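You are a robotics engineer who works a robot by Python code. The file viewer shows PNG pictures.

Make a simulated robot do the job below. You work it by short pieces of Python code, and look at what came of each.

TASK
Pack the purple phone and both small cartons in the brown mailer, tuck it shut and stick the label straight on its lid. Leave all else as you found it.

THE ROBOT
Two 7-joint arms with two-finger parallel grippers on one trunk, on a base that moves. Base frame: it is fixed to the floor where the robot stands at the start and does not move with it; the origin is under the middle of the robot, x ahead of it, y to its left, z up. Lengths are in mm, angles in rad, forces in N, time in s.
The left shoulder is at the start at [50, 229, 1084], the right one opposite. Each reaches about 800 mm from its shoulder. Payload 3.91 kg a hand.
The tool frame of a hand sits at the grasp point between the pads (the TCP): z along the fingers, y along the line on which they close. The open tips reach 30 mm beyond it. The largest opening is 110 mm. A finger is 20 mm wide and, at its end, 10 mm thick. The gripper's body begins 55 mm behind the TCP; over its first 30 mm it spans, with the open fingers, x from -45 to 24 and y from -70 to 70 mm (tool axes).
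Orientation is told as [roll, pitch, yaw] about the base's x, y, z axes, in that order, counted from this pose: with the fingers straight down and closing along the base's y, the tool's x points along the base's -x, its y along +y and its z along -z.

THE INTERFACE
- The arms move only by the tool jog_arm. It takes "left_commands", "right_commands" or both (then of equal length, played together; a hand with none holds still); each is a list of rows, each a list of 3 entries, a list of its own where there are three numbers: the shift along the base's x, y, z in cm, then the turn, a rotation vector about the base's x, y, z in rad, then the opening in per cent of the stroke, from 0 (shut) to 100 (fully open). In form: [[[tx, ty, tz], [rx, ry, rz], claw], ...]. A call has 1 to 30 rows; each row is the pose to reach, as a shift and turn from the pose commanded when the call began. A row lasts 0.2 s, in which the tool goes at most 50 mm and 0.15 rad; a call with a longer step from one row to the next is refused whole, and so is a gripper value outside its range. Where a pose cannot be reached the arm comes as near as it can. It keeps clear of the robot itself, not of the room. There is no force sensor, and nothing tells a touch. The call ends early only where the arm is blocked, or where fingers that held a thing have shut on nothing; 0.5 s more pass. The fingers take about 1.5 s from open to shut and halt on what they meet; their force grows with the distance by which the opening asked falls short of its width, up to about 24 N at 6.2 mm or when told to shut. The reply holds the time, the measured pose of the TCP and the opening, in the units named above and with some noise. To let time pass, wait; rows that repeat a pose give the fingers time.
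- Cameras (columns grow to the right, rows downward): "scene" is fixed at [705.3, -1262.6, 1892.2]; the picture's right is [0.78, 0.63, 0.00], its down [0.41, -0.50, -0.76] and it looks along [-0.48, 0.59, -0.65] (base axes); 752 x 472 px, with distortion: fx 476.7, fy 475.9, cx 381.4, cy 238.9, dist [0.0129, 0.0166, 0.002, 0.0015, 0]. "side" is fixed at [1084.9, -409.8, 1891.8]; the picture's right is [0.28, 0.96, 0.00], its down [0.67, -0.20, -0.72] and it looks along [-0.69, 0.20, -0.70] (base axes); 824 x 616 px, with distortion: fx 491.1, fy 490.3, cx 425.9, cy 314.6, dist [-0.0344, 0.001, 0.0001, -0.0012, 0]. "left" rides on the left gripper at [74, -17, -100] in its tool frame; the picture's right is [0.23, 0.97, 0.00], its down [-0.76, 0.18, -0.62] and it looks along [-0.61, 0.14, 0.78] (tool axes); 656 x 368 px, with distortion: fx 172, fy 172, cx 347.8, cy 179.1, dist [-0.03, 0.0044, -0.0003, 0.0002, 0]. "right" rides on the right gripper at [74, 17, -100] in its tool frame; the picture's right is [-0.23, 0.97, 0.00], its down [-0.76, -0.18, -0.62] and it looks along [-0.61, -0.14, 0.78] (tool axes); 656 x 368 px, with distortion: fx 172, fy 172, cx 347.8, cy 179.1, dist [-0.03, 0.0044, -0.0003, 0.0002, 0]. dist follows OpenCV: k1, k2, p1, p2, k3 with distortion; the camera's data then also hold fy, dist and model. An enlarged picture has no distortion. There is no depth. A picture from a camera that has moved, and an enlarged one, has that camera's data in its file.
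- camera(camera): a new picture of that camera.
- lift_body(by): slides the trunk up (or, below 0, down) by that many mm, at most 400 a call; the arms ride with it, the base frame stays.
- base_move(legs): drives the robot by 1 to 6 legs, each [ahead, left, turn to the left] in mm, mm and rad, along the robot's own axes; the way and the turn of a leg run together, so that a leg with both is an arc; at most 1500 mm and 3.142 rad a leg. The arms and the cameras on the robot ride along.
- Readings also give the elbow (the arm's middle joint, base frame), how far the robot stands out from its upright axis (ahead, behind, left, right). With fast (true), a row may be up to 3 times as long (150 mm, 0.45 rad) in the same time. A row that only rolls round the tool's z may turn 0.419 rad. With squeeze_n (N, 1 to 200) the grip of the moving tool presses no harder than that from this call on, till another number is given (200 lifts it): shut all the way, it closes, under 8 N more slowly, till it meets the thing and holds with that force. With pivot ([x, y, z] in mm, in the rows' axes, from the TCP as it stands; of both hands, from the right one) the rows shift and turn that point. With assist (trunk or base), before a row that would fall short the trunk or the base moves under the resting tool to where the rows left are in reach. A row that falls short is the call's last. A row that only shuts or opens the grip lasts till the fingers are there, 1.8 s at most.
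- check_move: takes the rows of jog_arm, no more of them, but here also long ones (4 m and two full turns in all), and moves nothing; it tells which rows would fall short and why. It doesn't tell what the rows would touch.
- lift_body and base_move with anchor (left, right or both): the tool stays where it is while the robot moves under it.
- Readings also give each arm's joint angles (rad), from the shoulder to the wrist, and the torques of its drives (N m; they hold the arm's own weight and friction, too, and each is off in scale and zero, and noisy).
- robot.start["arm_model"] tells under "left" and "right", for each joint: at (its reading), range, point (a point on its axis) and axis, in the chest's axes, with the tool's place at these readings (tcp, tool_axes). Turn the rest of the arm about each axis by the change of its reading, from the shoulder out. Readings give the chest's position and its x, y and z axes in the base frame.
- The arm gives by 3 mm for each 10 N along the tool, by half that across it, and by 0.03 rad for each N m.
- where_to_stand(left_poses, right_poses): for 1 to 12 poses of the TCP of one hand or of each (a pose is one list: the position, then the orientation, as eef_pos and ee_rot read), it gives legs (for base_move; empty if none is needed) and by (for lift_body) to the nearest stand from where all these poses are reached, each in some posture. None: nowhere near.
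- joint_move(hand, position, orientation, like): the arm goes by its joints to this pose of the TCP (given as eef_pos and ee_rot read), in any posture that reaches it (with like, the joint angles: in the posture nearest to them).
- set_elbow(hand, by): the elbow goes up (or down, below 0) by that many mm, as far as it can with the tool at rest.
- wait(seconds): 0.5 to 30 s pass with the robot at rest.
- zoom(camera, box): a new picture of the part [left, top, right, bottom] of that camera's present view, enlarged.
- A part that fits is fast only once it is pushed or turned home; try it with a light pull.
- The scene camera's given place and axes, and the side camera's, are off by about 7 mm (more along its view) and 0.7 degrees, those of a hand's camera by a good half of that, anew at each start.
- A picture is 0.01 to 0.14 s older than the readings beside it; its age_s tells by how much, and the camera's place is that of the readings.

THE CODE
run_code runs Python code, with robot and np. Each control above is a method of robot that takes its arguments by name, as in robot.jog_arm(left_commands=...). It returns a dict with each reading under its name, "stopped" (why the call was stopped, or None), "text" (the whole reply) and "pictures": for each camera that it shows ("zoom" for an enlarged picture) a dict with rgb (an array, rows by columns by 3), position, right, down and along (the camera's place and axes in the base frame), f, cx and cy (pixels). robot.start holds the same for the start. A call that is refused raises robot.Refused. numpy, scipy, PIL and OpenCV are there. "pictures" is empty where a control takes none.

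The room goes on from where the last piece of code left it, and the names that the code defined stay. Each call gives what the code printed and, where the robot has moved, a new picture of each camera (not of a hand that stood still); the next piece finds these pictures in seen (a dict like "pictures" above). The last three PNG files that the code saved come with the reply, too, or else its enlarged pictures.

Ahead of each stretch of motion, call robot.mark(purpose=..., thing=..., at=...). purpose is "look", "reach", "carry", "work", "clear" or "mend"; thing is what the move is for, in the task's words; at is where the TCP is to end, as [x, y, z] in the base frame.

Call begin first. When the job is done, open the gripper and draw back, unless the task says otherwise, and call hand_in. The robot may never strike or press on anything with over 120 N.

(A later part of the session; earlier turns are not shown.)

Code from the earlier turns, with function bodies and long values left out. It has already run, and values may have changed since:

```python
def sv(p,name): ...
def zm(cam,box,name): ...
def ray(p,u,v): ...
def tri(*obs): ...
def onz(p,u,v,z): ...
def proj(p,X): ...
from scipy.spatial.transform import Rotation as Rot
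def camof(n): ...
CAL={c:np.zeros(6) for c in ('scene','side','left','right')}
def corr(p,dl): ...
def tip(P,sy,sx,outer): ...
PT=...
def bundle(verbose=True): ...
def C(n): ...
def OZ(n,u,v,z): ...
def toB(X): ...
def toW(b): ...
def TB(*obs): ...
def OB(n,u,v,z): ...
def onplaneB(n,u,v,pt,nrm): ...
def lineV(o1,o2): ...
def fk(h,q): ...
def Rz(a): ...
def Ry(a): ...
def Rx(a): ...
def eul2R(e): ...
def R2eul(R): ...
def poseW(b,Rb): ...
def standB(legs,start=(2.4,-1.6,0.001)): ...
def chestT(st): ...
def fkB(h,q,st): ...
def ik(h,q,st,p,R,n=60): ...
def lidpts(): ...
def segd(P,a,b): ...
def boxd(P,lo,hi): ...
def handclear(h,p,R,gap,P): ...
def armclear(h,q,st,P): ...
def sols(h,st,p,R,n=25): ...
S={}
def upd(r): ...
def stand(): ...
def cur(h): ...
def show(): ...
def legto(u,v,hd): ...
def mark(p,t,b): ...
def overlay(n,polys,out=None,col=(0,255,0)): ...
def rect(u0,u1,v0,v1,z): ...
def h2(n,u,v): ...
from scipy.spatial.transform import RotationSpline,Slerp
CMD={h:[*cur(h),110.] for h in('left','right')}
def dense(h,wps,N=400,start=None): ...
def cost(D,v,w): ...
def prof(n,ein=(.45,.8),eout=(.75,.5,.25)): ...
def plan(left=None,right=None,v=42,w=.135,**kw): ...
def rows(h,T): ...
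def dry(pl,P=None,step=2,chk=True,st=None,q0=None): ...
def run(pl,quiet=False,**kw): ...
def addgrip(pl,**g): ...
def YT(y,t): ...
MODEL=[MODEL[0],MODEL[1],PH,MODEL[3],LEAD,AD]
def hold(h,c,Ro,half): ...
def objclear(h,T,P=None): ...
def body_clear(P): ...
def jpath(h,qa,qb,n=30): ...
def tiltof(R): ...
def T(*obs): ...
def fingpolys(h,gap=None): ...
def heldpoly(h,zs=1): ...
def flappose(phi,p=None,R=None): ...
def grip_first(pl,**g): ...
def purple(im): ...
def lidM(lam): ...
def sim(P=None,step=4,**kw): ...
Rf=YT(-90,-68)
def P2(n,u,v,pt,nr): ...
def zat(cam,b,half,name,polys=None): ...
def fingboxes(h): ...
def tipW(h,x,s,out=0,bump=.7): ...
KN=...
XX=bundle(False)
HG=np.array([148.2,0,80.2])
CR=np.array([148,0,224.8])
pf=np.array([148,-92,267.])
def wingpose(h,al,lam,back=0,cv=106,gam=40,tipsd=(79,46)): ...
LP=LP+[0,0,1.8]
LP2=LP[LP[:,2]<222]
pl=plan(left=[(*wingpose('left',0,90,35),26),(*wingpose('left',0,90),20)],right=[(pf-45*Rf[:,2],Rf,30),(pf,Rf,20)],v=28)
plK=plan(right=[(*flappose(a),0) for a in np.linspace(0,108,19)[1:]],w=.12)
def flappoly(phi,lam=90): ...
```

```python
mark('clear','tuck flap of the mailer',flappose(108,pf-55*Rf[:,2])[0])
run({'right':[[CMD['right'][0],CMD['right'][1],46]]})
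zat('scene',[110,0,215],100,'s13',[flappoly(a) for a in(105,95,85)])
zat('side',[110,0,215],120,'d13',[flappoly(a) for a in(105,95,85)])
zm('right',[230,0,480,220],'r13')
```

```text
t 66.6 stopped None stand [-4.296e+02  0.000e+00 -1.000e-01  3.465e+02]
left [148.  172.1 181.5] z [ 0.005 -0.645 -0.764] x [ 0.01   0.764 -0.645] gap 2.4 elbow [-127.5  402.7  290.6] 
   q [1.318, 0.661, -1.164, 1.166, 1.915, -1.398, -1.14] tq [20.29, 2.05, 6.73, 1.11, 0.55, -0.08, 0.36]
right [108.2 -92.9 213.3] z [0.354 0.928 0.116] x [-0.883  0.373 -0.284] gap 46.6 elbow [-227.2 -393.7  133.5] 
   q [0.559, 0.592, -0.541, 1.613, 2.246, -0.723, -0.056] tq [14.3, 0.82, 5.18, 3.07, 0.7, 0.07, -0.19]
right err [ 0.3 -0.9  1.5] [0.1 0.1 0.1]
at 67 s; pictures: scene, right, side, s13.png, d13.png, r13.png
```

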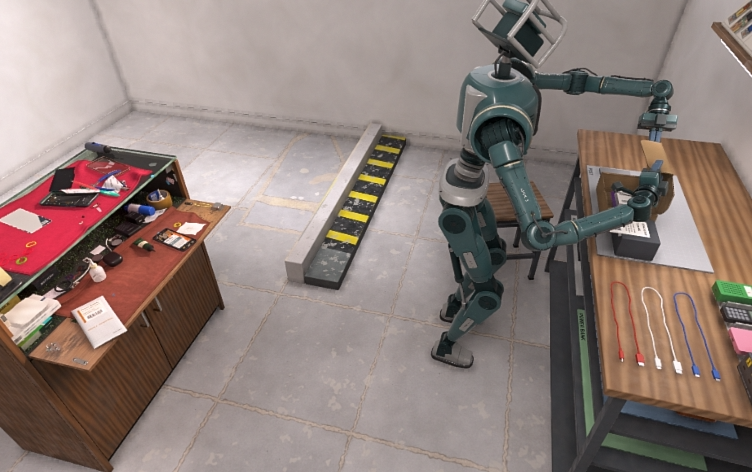

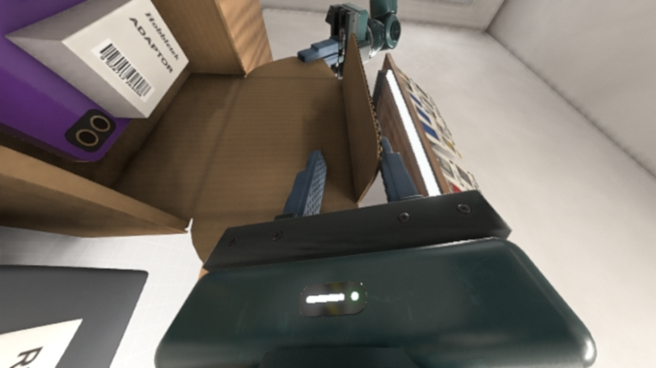

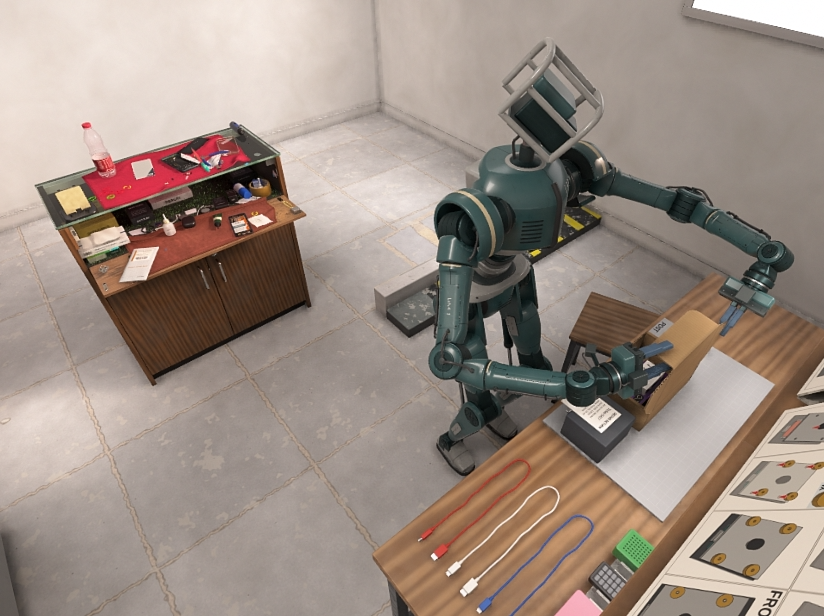

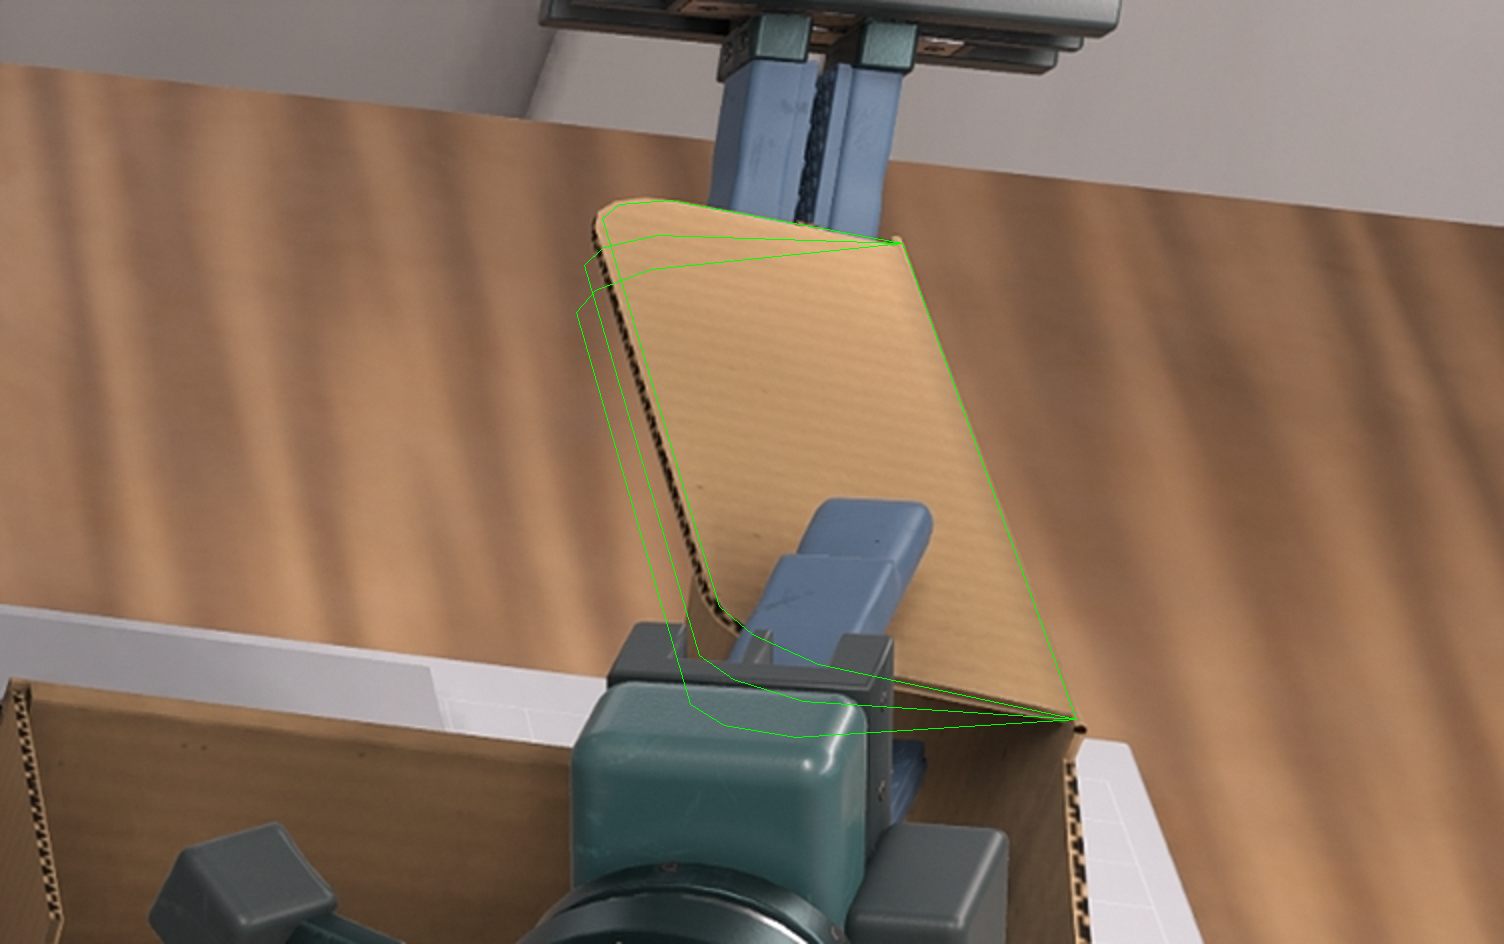

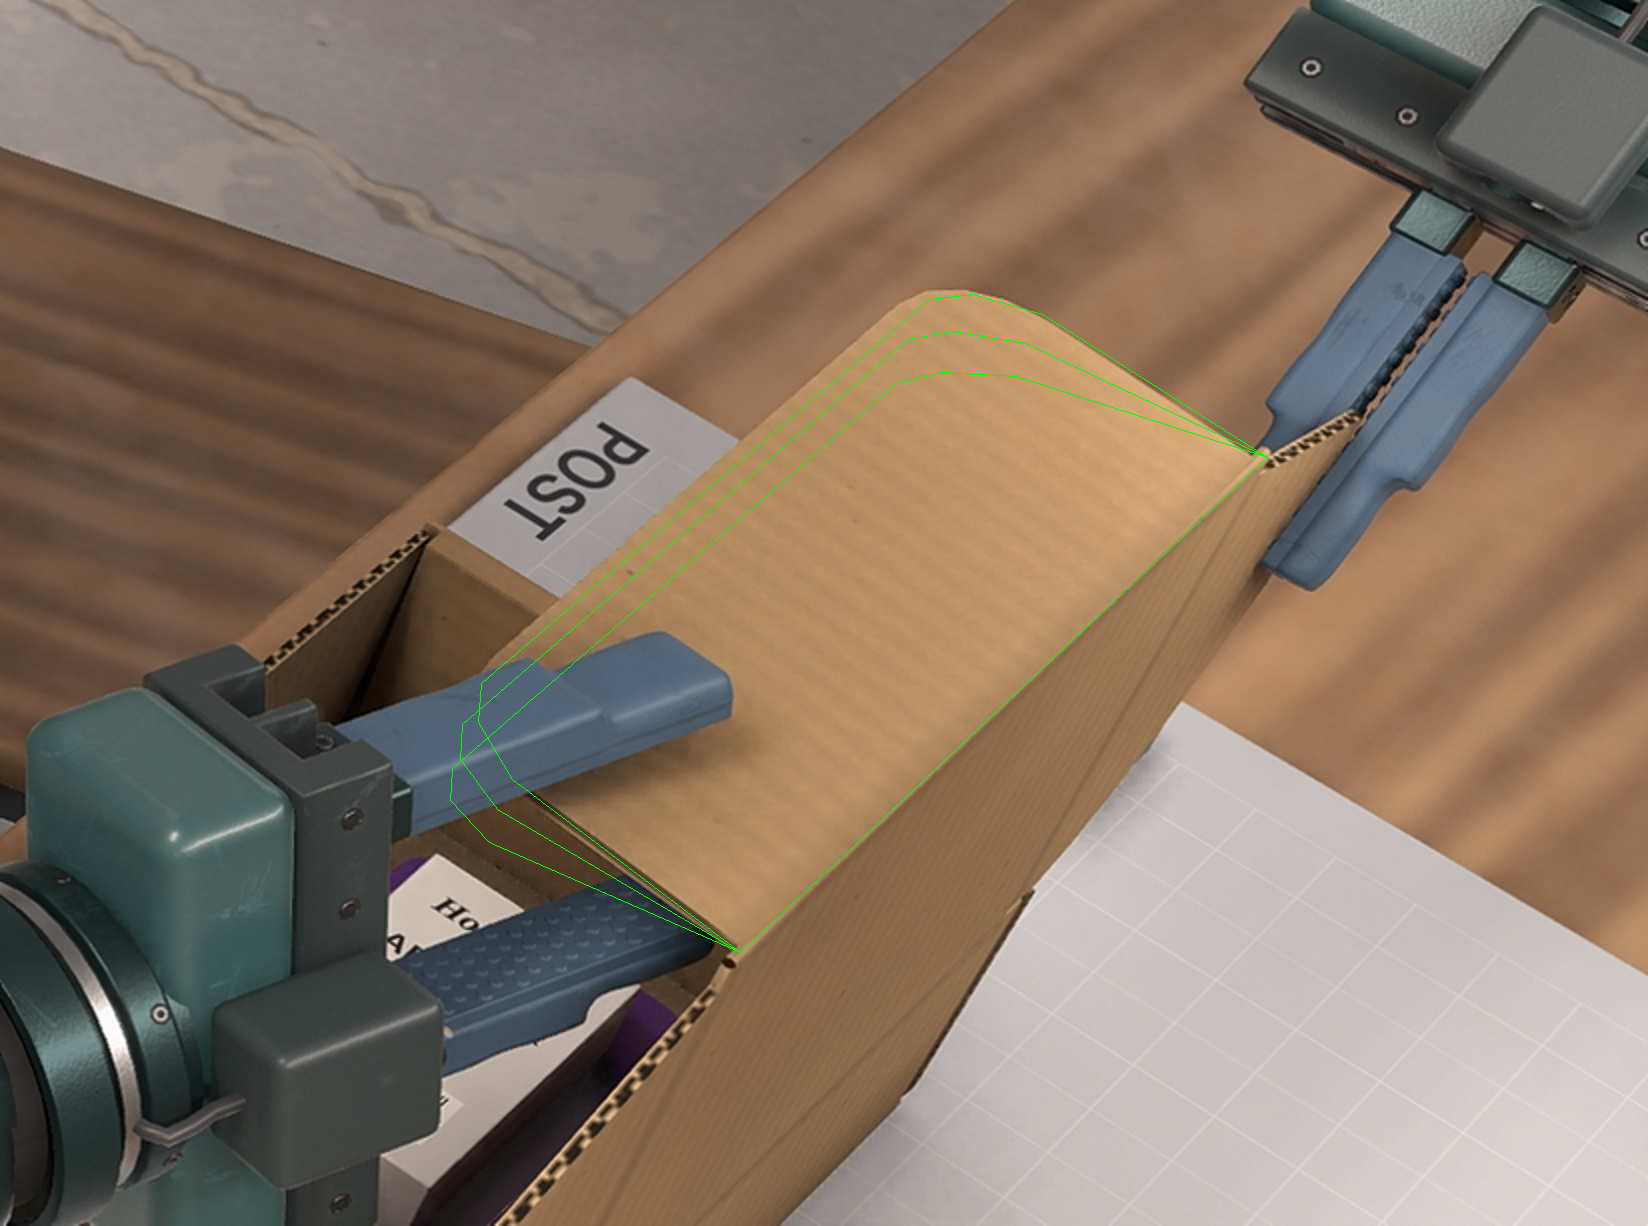

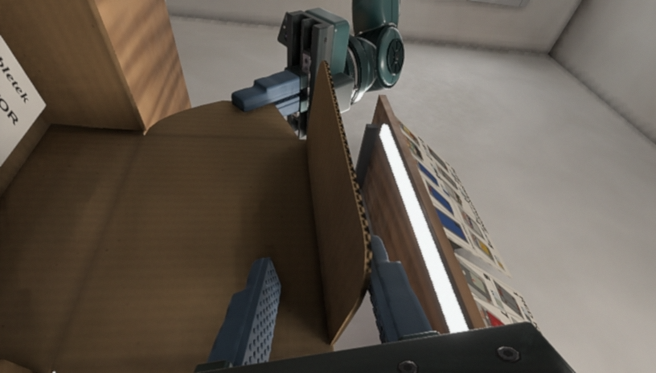

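```python
print('wing root',TB(h2('s13',1071,762),h2('d13',711,991)),'hole',TB(h2('s13',1080,729),h2('d13',729,962)))
print('wing tip',TB(h2('s12',1086,659),h2('d12',729,928)))
p1,R1=flappose(108,pf-50*Rf[:,2]);p3,R3=wingpose('right',0,90,62)
Rm=Slerp([0,1],Rot.from_matrix([R1,R3]))
plL=plan(right=[(p1+[2,0,16],R1,52),([100,-205,238],Rm(.35).as_matrix(),40),(p3,R3,28),(*wingpose('right',0,90),20)])
dry(plL,P=LP2,step=1);
```

```text
wing root (array([ 148.1, -108.3,  218.5]), [0.0, 0.0]) hole (array([ 147.9, -105.9,  224.9]), [0.0, 0.0])
wing tip (array([ 149.3, -171.1,  194.9]), [0.8, 0.8])
right 18 rows
  0 [ 101 -109  215] q [ 0.53  0.63 -0.51  1.65  2.27 -0.74 -0.06] e0 el [-236 -405  134] arm 121 {'body': 22, 'wrist': 52, 'cam': 98, 'fing': 16}
  1 [  92 -140  222] q [ 0.49  0.7  -0.45  1.67  2.32 -0.78 -0.06] e0 el [-251 -422  140] arm 149 {'body': 38, 'wrist': 77, 'cam': 117, 'fing': 24}
  2 [  93 -170  230] q [ 0.53  0.74 -0.41  1.61  2.34 -0.93 -0.12] e0 el [-247 -433  154] arm 172 {'body': 59, 'wrist': 97, 'cam': 131, 'fing': 22}
  3 [  95 -185  233] q [ 0.59  0.76 -0.42  1.54  2.32 -1.06 -0.19] e0 el [-237 -437  166] arm 183 {'body': 72, 'wrist': 108, 'cam': 139, 'fing': 21}
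  4 [  96 -196  236] q [ 0.66  0.77 -0.43  1.48  2.29 -1.17 -0.26] e0 el [-225 -438  177] arm 192 {'body': 82, 'wrist': 116, 'cam': 145, 'fing': 22}
  5 [  98 -203  238] q [ 0.73  0.77 -0.46  1.42  2.26 -1.27 -0.34] e0 el [-214 -438  187] arm 199 {'body': 89, 'wrist': 122, 'cam': 150, 'fing': 24}
  6 [ 101 -206  238] q [ 0.8   0.75 -0.49  1.37  2.21 -1.36 -0.42] e0 el [-201 -435  197] arm 201 {'body': 92, 'wrist': 124, 'cam': 151, 'fing': 26}
  7 [ 105 -207  238] q [ 0.87  0.74 -0.52  1.31  2.16 -1.44 -0.5 ] e0 el [-188 -430  207] arm 202 {'body': 94, 'wrist': 125, 'cam': 151, 'fing': 25}
  8 [ 110 -208  238] q [ 0.94  0.72 -0.55  1.26  2.1  -1.51 -0.58] e0 el [-176 -425  218] arm 203 {'body': 96, 'wrist': 125, 'cam': 150, 'fing': 23}
  9 [ 116 -209  237] q [ 1.    0.7  -0.59  1.22  2.04 -1.57 -0.67] e0 el [-165 -419  229] arm 204 {'body': 99, 'wrist': 126, 'cam': 150, 'fing': 21}
  10 [ 122 -209  237] q [ 1.06  0.68 -0.63  1.18  1.97 -1.62 -0.76] e0 el [-155 -414  239] arm 205 {'body': 101, 'wrist': 127, 'cam': 151, 'fing': 21}
  11 [ 128 -210  236] q [ 1.12  0.66 -0.66  1.15  1.9  -1.65 -0.85] e0 el [-146 -409  250] arm 206 {'body': 103, 'wrist': 127, 'cam': 151, 'fing': 23}
  12 [ 134 -211  235] q [ 1.16  0.64 -0.7   1.13  1.84 -1.68 -0.94] e0 el [-139 -404  259] arm 206 {'body': 104, 'wrist': 127, 'cam': 152, 'fing': 24}
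  13 [ 141 -211  234] q [ 1.21  0.62 -0.74  1.12  1.77 -1.69 -1.03] e0 el [-132 -400  268] arm 205 {'body': 105, 'wrist': 127, 'cam': 152, 'fing': 26}
  14 [ 148 -212  230] q [ 1.24  0.61 -0.77  1.11  1.7  -1.69 -1.12] e0 el [-128 -396  274] arm 202 {'body': 101, 'wrist': 124, 'cam': 150, 'fing': 26}
  15 [ 148 -192  206] q [ 1.19  0.59 -0.79  1.14  1.68 -1.63 -1.11] e0 el [-128 -390  261] arm 173 {'body': 70, 'wrist': 93, 'cam': 120, 'fing': 11}
  16 [ 148 -178  190] q [ 1.16  0.57 -0.8   1.15  1.66 -1.6  -1.1 ] e0 el [-128 -385  253] arm 152 {'body': 50, 'wrist': 72, 'cam': 100, 'fing': 10}
  17 [ 148 -172  182] q [ 1.15  0.56 -0.8   1.16  1.65 -1.58 -1.1 ] e0 el [-128 -382  249] arm 142 {'body': 39, 'wrist': 62, 'cam': 90, 'fing': 9}
every row is in reach
at 67 s; pictures: scene, side
```

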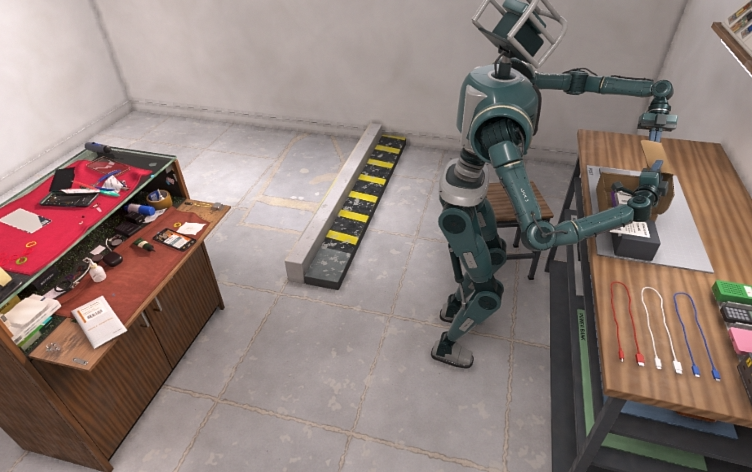

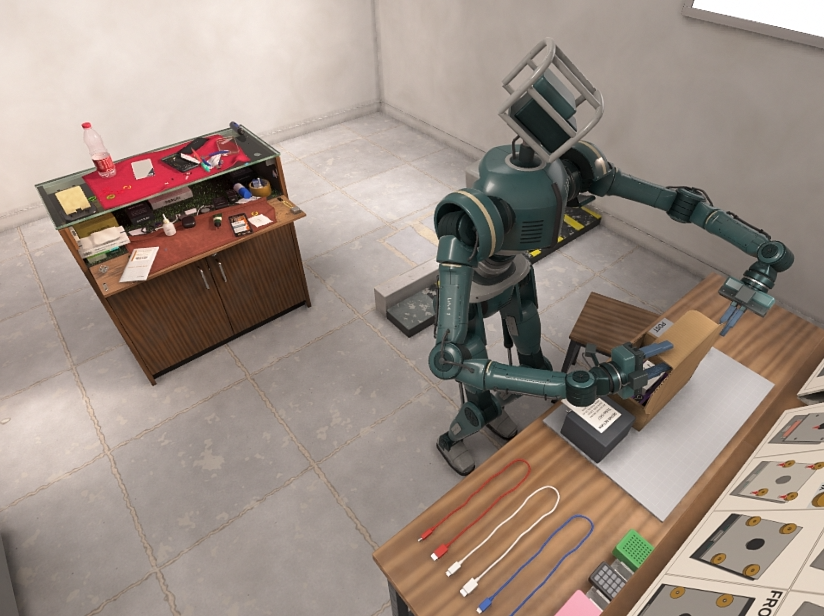

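```python
p0_,_=flappose(108,pf-12*Rf[:,2])
plL=plan(right=[(p0_+[0,0,11],R1,54),(p1+[2,0,20],R1,54),([100,-205,238],Rm(.35).as_matrix(),40),(*wingpose('right',0,90,58),28)],ein=(.35,.7))
mark('reach','right wing of the mailer lid',wingpose('right',0,90)[0])
run(plL)
zat('scene',[90,0,150],170,'s14',MODEL[:2]+[flappoly(a) for a in(85,75,65)])
zat('side',[90,0,150],190,'d14',MODEL[:2]+[flappoly(a) for a in(85,75,65)])
zm('right',[220,0,520,220],'r14');overlay('r14',MODEL[:2]+[[[148,-171,143],[148,-171,195],[148,-107,218]]])
```

```text
t 70.4 stopped None stand [-4.294e+02  2.000e-01 -1.000e-01  3.468e+02]
left [148.3 172.3 181.5] z [ 0.003 -0.647 -0.763] x [ 0.006  0.763 -0.647] gap 2.4 elbow [-127.5  402.7  290.6] 
   q [1.318, 0.66, -1.166, 1.164, 1.916, -1.4, -1.138] tq [20.1, 1.77, 6.64, 1.56, 0.65, -0.18, 0.17]
right [ 147.7 -210.   226.3] z [-0.003  0.643 -0.766] x [-0.002 -0.766 -0.643] gap 28.2 elbow [-124.7 -392.9  274.6] 
   q [1.223, 0.6, -0.752, 1.11, 1.679, -1.696, -1.117] tq [21.37, -0.17, 5.75, 1.79, 0.83, 0.38, -0.14]
right err [-0.5 -1.  -0.3] [-0.   0.2  0. ]
at 70 s; pictures: scene, right, side, s14.png, d14.png, r14.png
```

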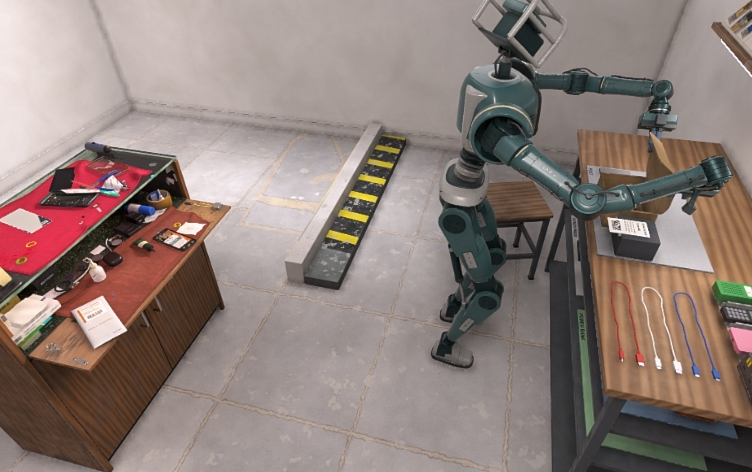

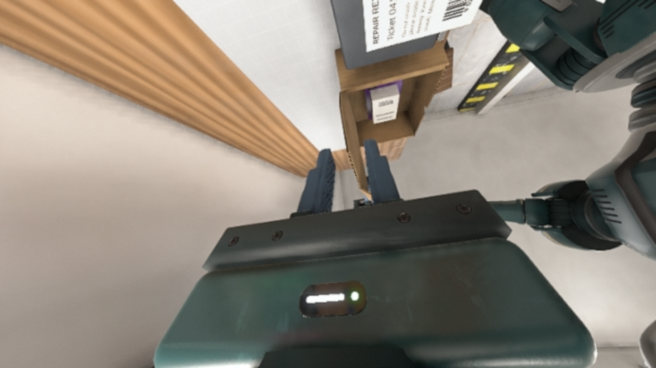

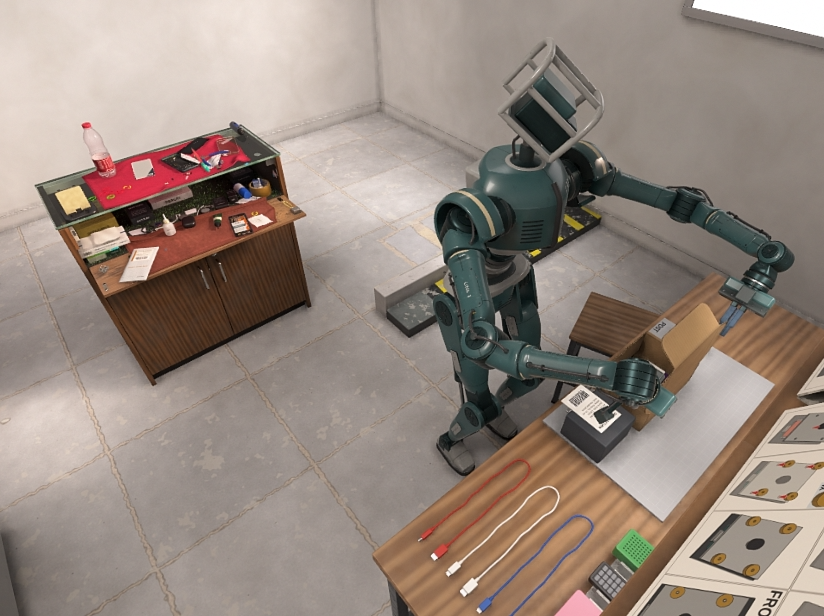

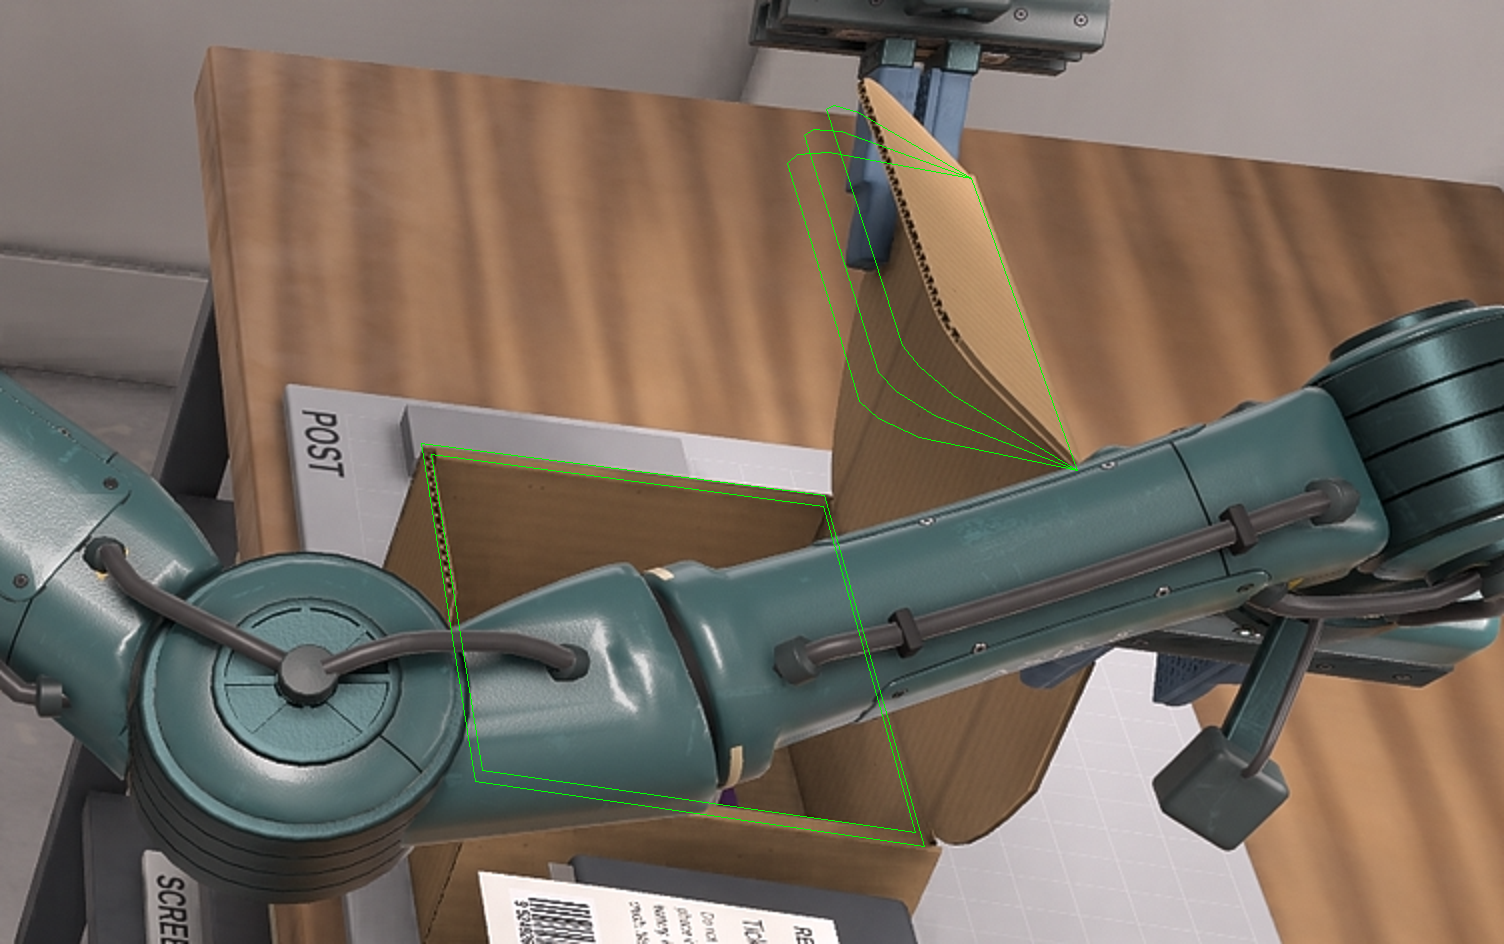

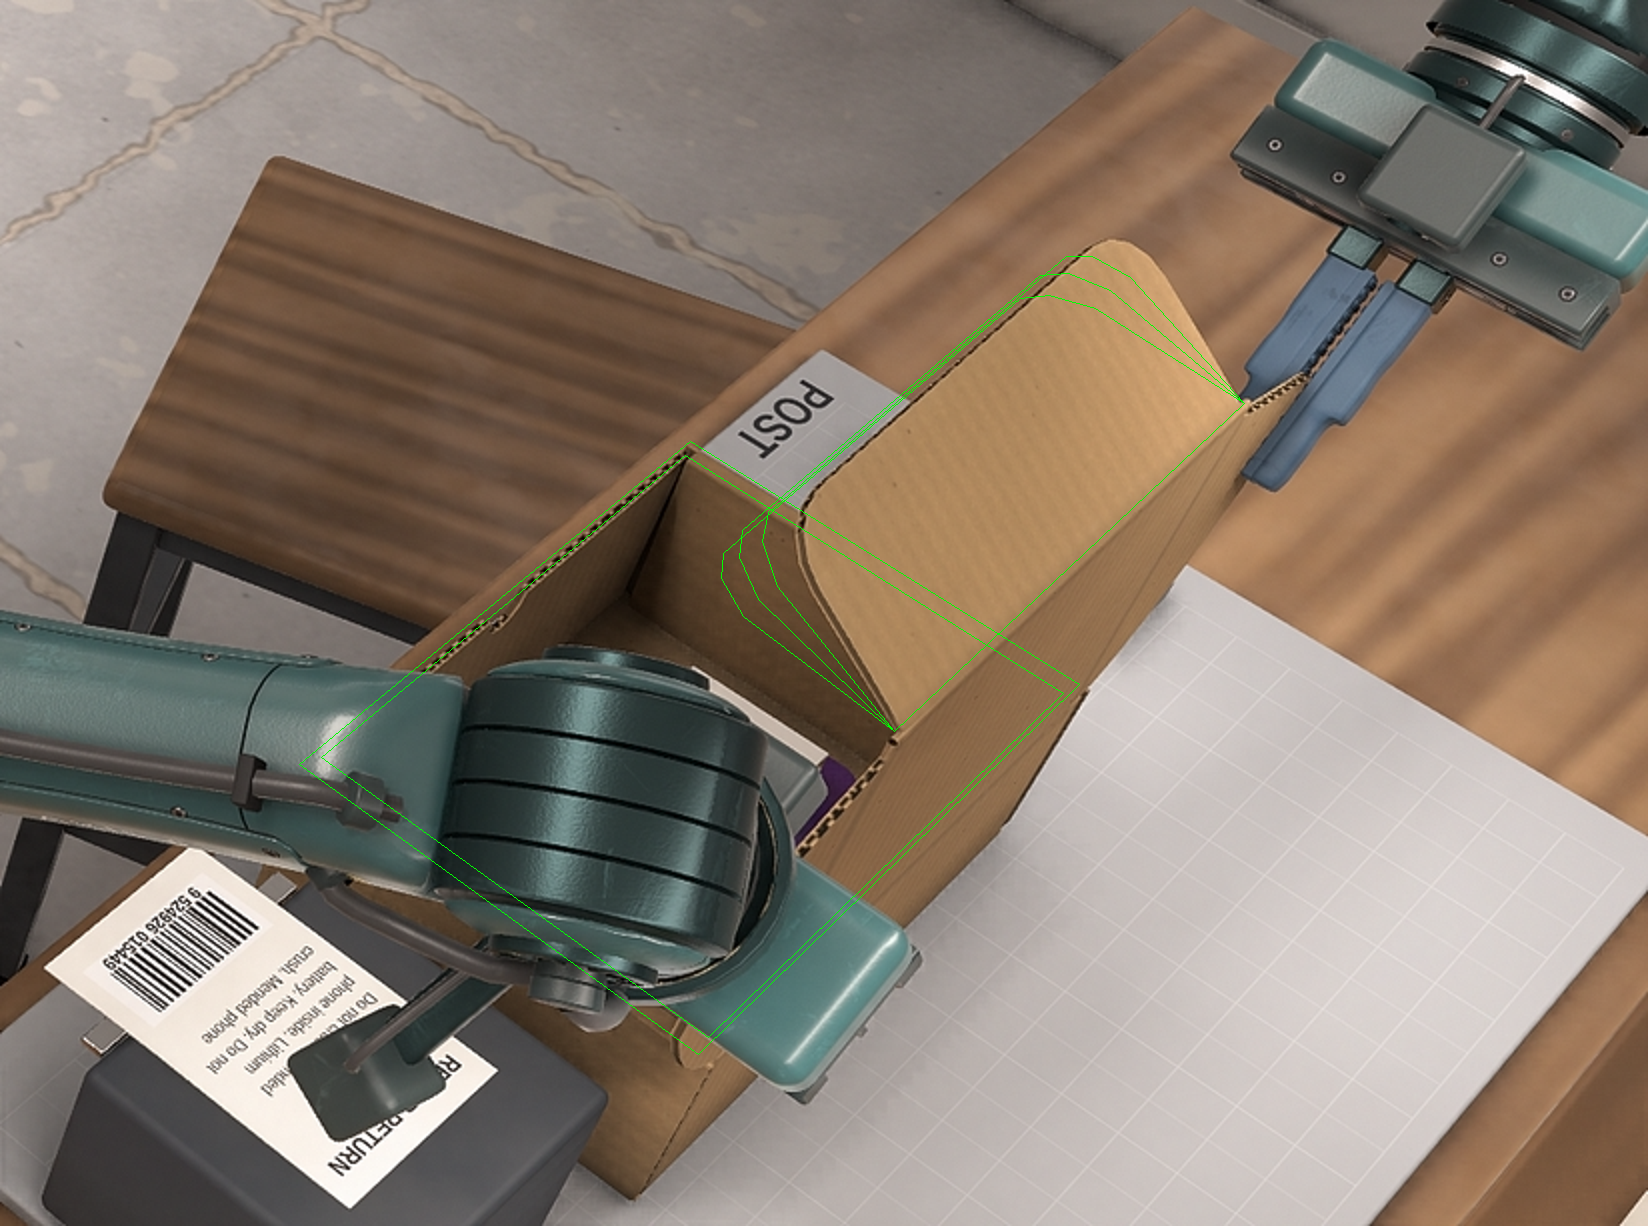

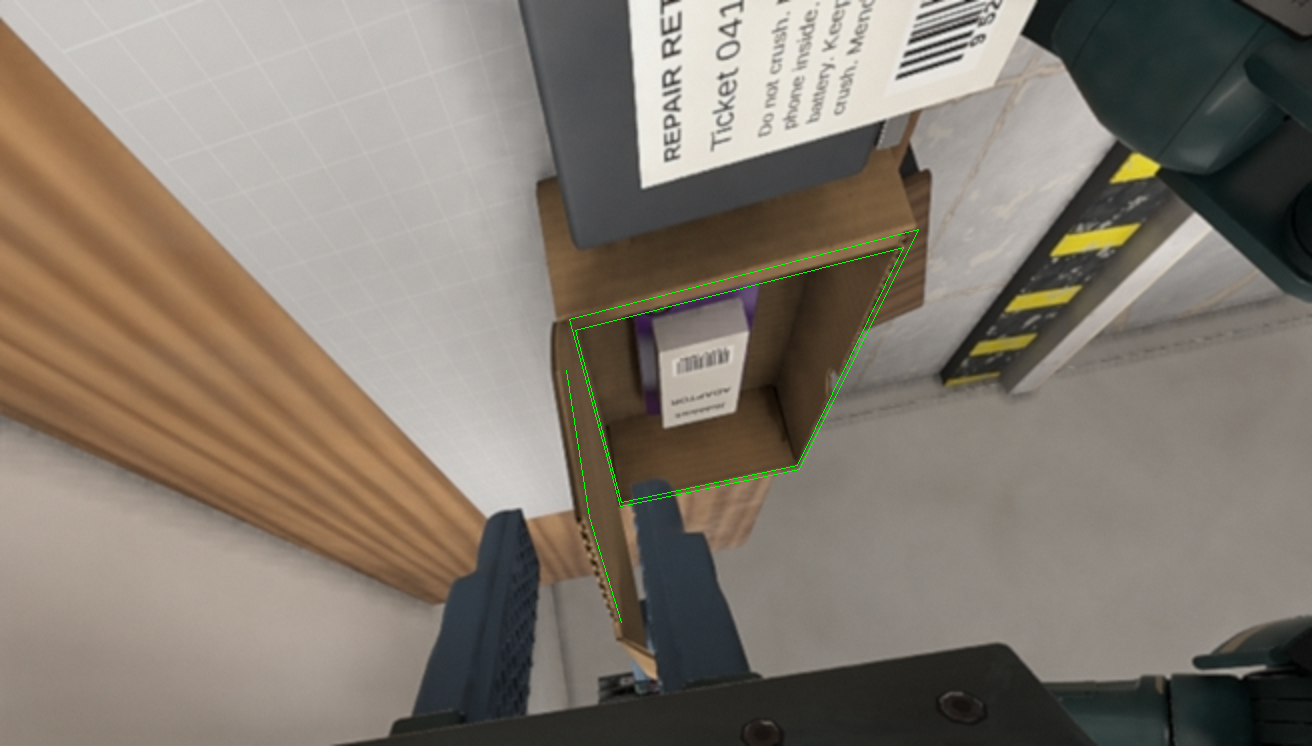

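```python
print('flt',TB(h2('s14',427,446),h2('d14',693,446),h2('r14',796,468)),'was',TB(('s_box',225,213),('d_box',358,138)))
print('brb',OB(*h2('d14',637,1199),2),'was',OB('d_lab',690,359,2),OB(*h2('d9',553,1139),2))
print('hinge R',TB(h2('s14',935,843),h2('d14',712,1063),h2('r14',560,320)))
print('hinge L',OB(*h2('d14',1088,691),80),'was',OB('d_lidlow',748,64,80))
print('wing low',TB(h2('s14',1031,791),h2('d14',674,1034),h2('r14',554,372)))
print('wing tip',TB(h2('s14',1088,660),h2('r14',579,520)))
print('flap edge',TB(h2('s14',957,340),h2('d14',801,527)))
print('disp',[OB(*h2('d14',*uv),76) for uv in[(608,1098),(455,1190),(85,1075)]],[OB('d_lab',*uv,76) for uv in[(222,226),(237,238),(392,84),(407,95),(420,90),(675,275),(477,460),(226,262)]])
```

```text
flt (array([  2.1, 116.3,  78.7]), [0.3, 0.4, 0.4]) was (array([  0.3, 115.6,  78.2]), [0.0, 0.0])
brb [ 152.9 -114.1    2. ] was [ 149.4 -114.6    2. ] [ 149.  -114.8    2. ]
hinge R (array([ 152.1, -115.5,   79.5]), [1.4, 0.4, 1.1])
hinge L [151.3 115.8  80. ] was [149.3 116.4  80. ]
wing low (array([ 151.1, -171. ,  143. ]), [0.2, 0.8, 1.1])
wing tip (array([ 151.9, -165.4,  192.4]), [0.5, 0.5])
flap edge (array([ 99.2, -93.6, 262.5]), [0.4, 0.4])
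disp [array([ 138.4, -148.8,   76. ]), array([ 127.4, -212.8,   76. ]), array([  30.6, -265.9,   76. ])] [array([  21.4, -255.6,   76. ]), array([  28.2, -255.6,   76. ]), array([  21.9, -155.3,   76. ]), array([  28.7, -155.3,   76. ]), array([  30.3, -149.6,   76. ]), array([ 138.1, -147.5,   76. ]), array([ 136.9, -264.7,   76. ]), array([  32. , -266.8,   76. ])]
at 70 s; pictures: none, as the robot has not moved
```

```python
pg,Rg=wingpose('right',0,90);pg=pg+[3.0,0,0]
pl=plan(right=[(pg-35*Rg[:,2],Rg,26),(pg,Rg,20)],v=28);addgrip(pl,right=0)
mark('reach','right wing of the mailer lid',pg)
run(pl,squeeze_n=16)
assert .5<S['right_finger_gap']<6
for h in CMD: CMD[h]=[*cur(h),0]
HG=np.array([151,0.1,80.2]);HA=Rz(.4)@np.array([0,1.,0]);LAM0=89.1
def rot(p,R,c,ax,deg):
    M=Rot.from_rotvec(np.radians(deg)*np.array(ax)/np.linalg.norm(ax)).as_matrix();return c+M@(p-c),M@R
G0={h:cur(h) for h in CMD}
def wp2(h,al,lam):
    sg=1 if h=='left' else -1;e1=Rz(.4)@np.array([-np.cos(np.radians(LAM0)),0,np.sin(np.radians(LAM0))])
    p,R=rot(*G0[h],HG+sg*105.6*HA,e1,sg*al);return rot(p,R,HG,HA,-(LAM0-lam))
plW=plan(**{h:[(*wp2(h,a,LAM0),0) for a in np.linspace(0,92,16)[1:]] for h in CMD},w=.12)
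print(robot.check_move(**{h+'_commands':rows(h,plW[h]) for h in CMD})['text'])
mark('work','side wings of the mailer lid',wp2('right',92,LAM0)[0])
run(plW)
zat('scene',[90,0,150],170,'s15')
zm('right',[150,0,560,230],'r15');zm('left',[130,0,540,230],'l15')
```

```text
t 73.2 stopped None stand [-4.294e+02  2.000e-01 -1.000e-01  3.466e+02]
left [148.3 172.5 181.5] z [ 0.004 -0.645 -0.764] x [ 0.003  0.764 -0.645] gap 2.1 elbow [-127.5  402.7  290.6] 
   q [1.318, 0.66, -1.166, 1.162, 1.916, -1.401, -1.138] tq [20.36, 1.3, 6.65, 1.48, 0.68, -0.22, 0.15]
right [ 151.8 -172.7  182.7] z [ 0.001  0.643 -0.765] x [ 0.002 -0.765 -0.643] gap 2.7 elbow [-127.5 -379.9  253.4] 
   q [1.159, 0.552, -0.805, 1.133, 1.653, -1.583, -1.115] tq [21.16, 0.33, 6.58, 1.51, 0.91, 0.38, -0.11]
right err [ 0.6 -1.   0.5] [ 0.  -0.1  0. ]
every row is in reach
t 76.7 stopped None stand [-4.290e+02  0.000e+00 -1.000e-01  3.468e+02]
left [ 81.6 100.9 181.5] z [ 0.654  0.013 -0.756] x [-0.756 -0.031 -0.654] gap 2.3 elbow [-116.8  386.1  282.6] 
   q [1.307, 0.592, -1.347, 2.002, 0.702, -1.576, 1.353] tq [17.94, 0.37, 7.6, 0.29, -0.67, -0.13, 0.41]
right [  82.2 -103.4  182.7] z [ 0.657 -0.02  -0.754] x [-0.753  0.036 -0.657] gap 2.7 elbow [-138.6 -355.   197.4] 
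   q [0.977, 0.473, -0.969, 2.005, 0.476, -1.756, 1.086] tq [15.05, -1.17, 5.48, 1.65, 0.46, 0.67, -0.11]
left err [-0.3 -2.1  1.1] [ 0.   0.2 -0.2]
right err [-0.8  1.4  1.1] [-0.4 -0.1 -0.3]
at 77 s; pictures: scene, right, left, side, s15.png, r15.png, l15.png
```

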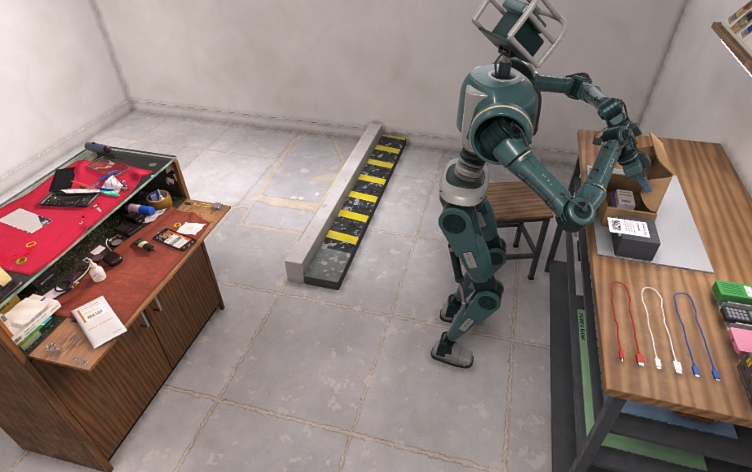

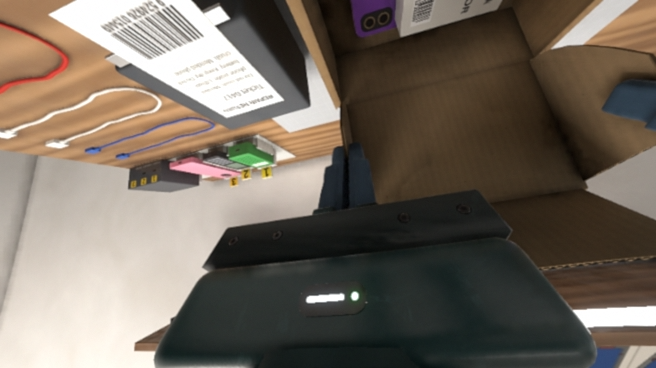

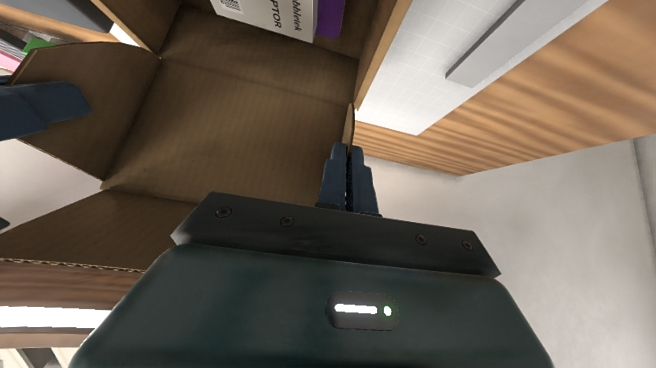

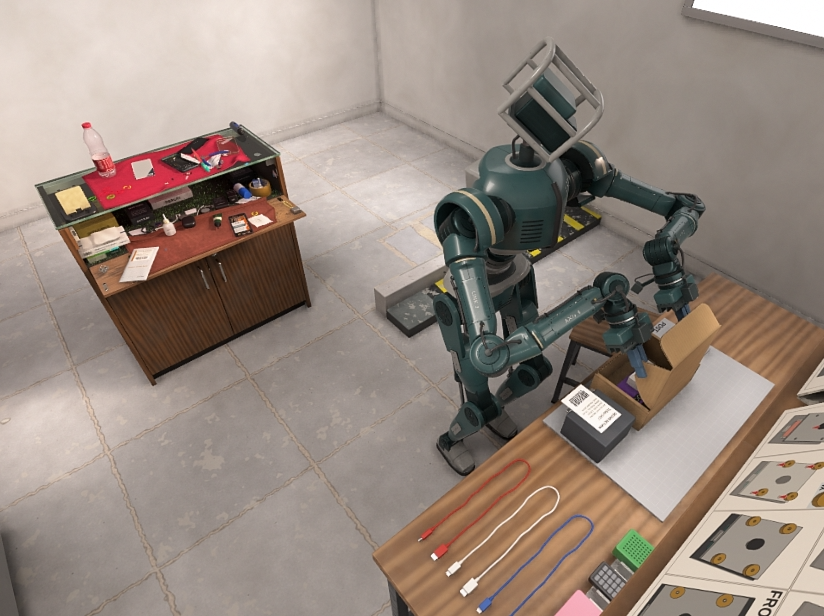

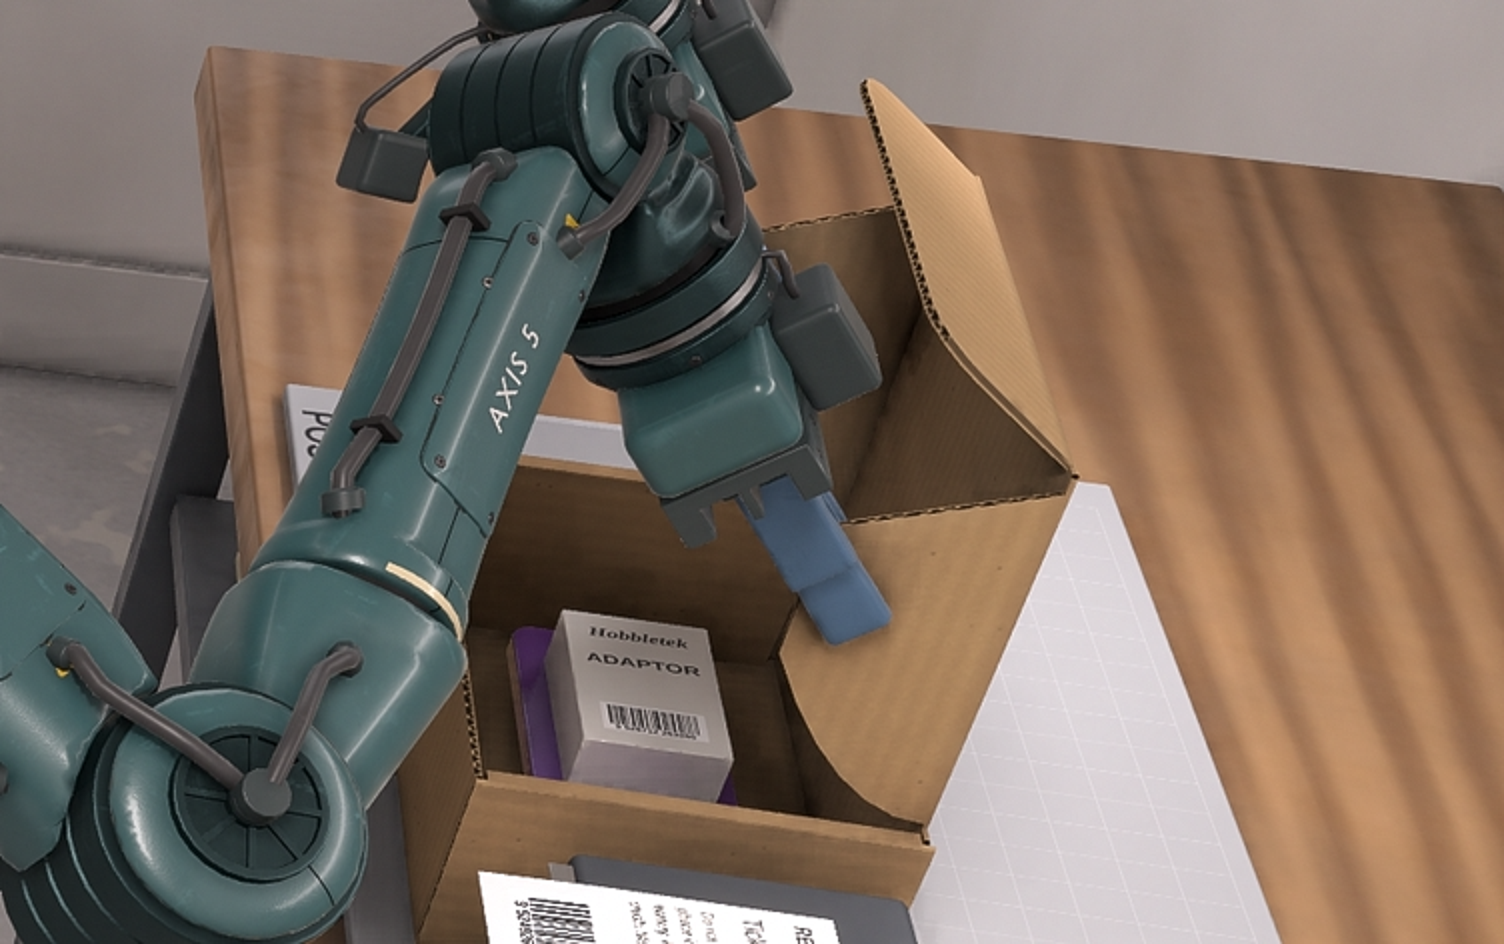

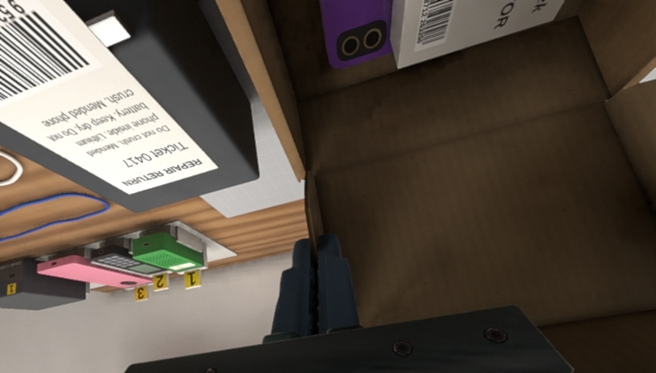

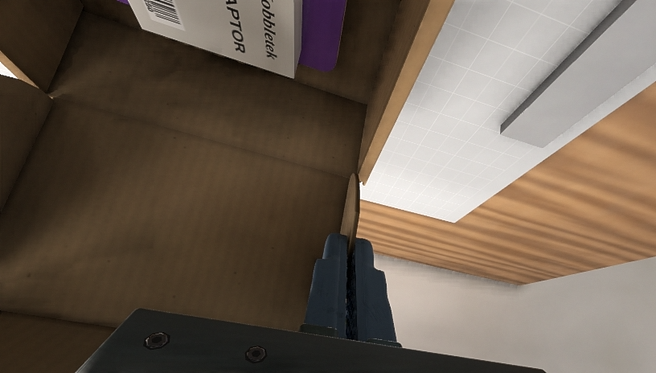

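```python
def wingline(h):
    p,R=cur(h);n=R[:,1];return [[u,p[1]-(n[0]*(u-p[0])+n[2]*(79-p[2]))/n[1],79] for u in(60,150)]
zm('right',[270,0,430,150],'r16');overlay('r16',[wingline('right')])
zm('left',[280,0,440,150],'l16');overlay('l16',[wingline('left')])
zat('side',[90,0,150],190,'d16',MODEL[:2])
print(wingline('left'),wingline('right'))
print('hinge R',onplaneB(*h2('s15',926,829),[0,-108,0],[0,1,0]),'crease',onplaneB(*h2('s15',1075,477),[0,-106,0],[0,1,0]),'frt',onplaneB(*h2('s15',481,777),[0,-116,0],[0,1,0]))
```

```text
[[60, np.float64(99.10257024174165), 79], [150, np.float64(101.94750204713402), 79]] [[60, np.float64(-101.63098332053052), 79], [150, np.float64(-105.23414752636913), 79]]
hinge R [ 149.3 -108.    81.5] crease [ 146.5 -106.   224.5] frt [   1.4 -116.    81.8]
at 77 s; pictures: r16.png, l16.png, d16.png
```

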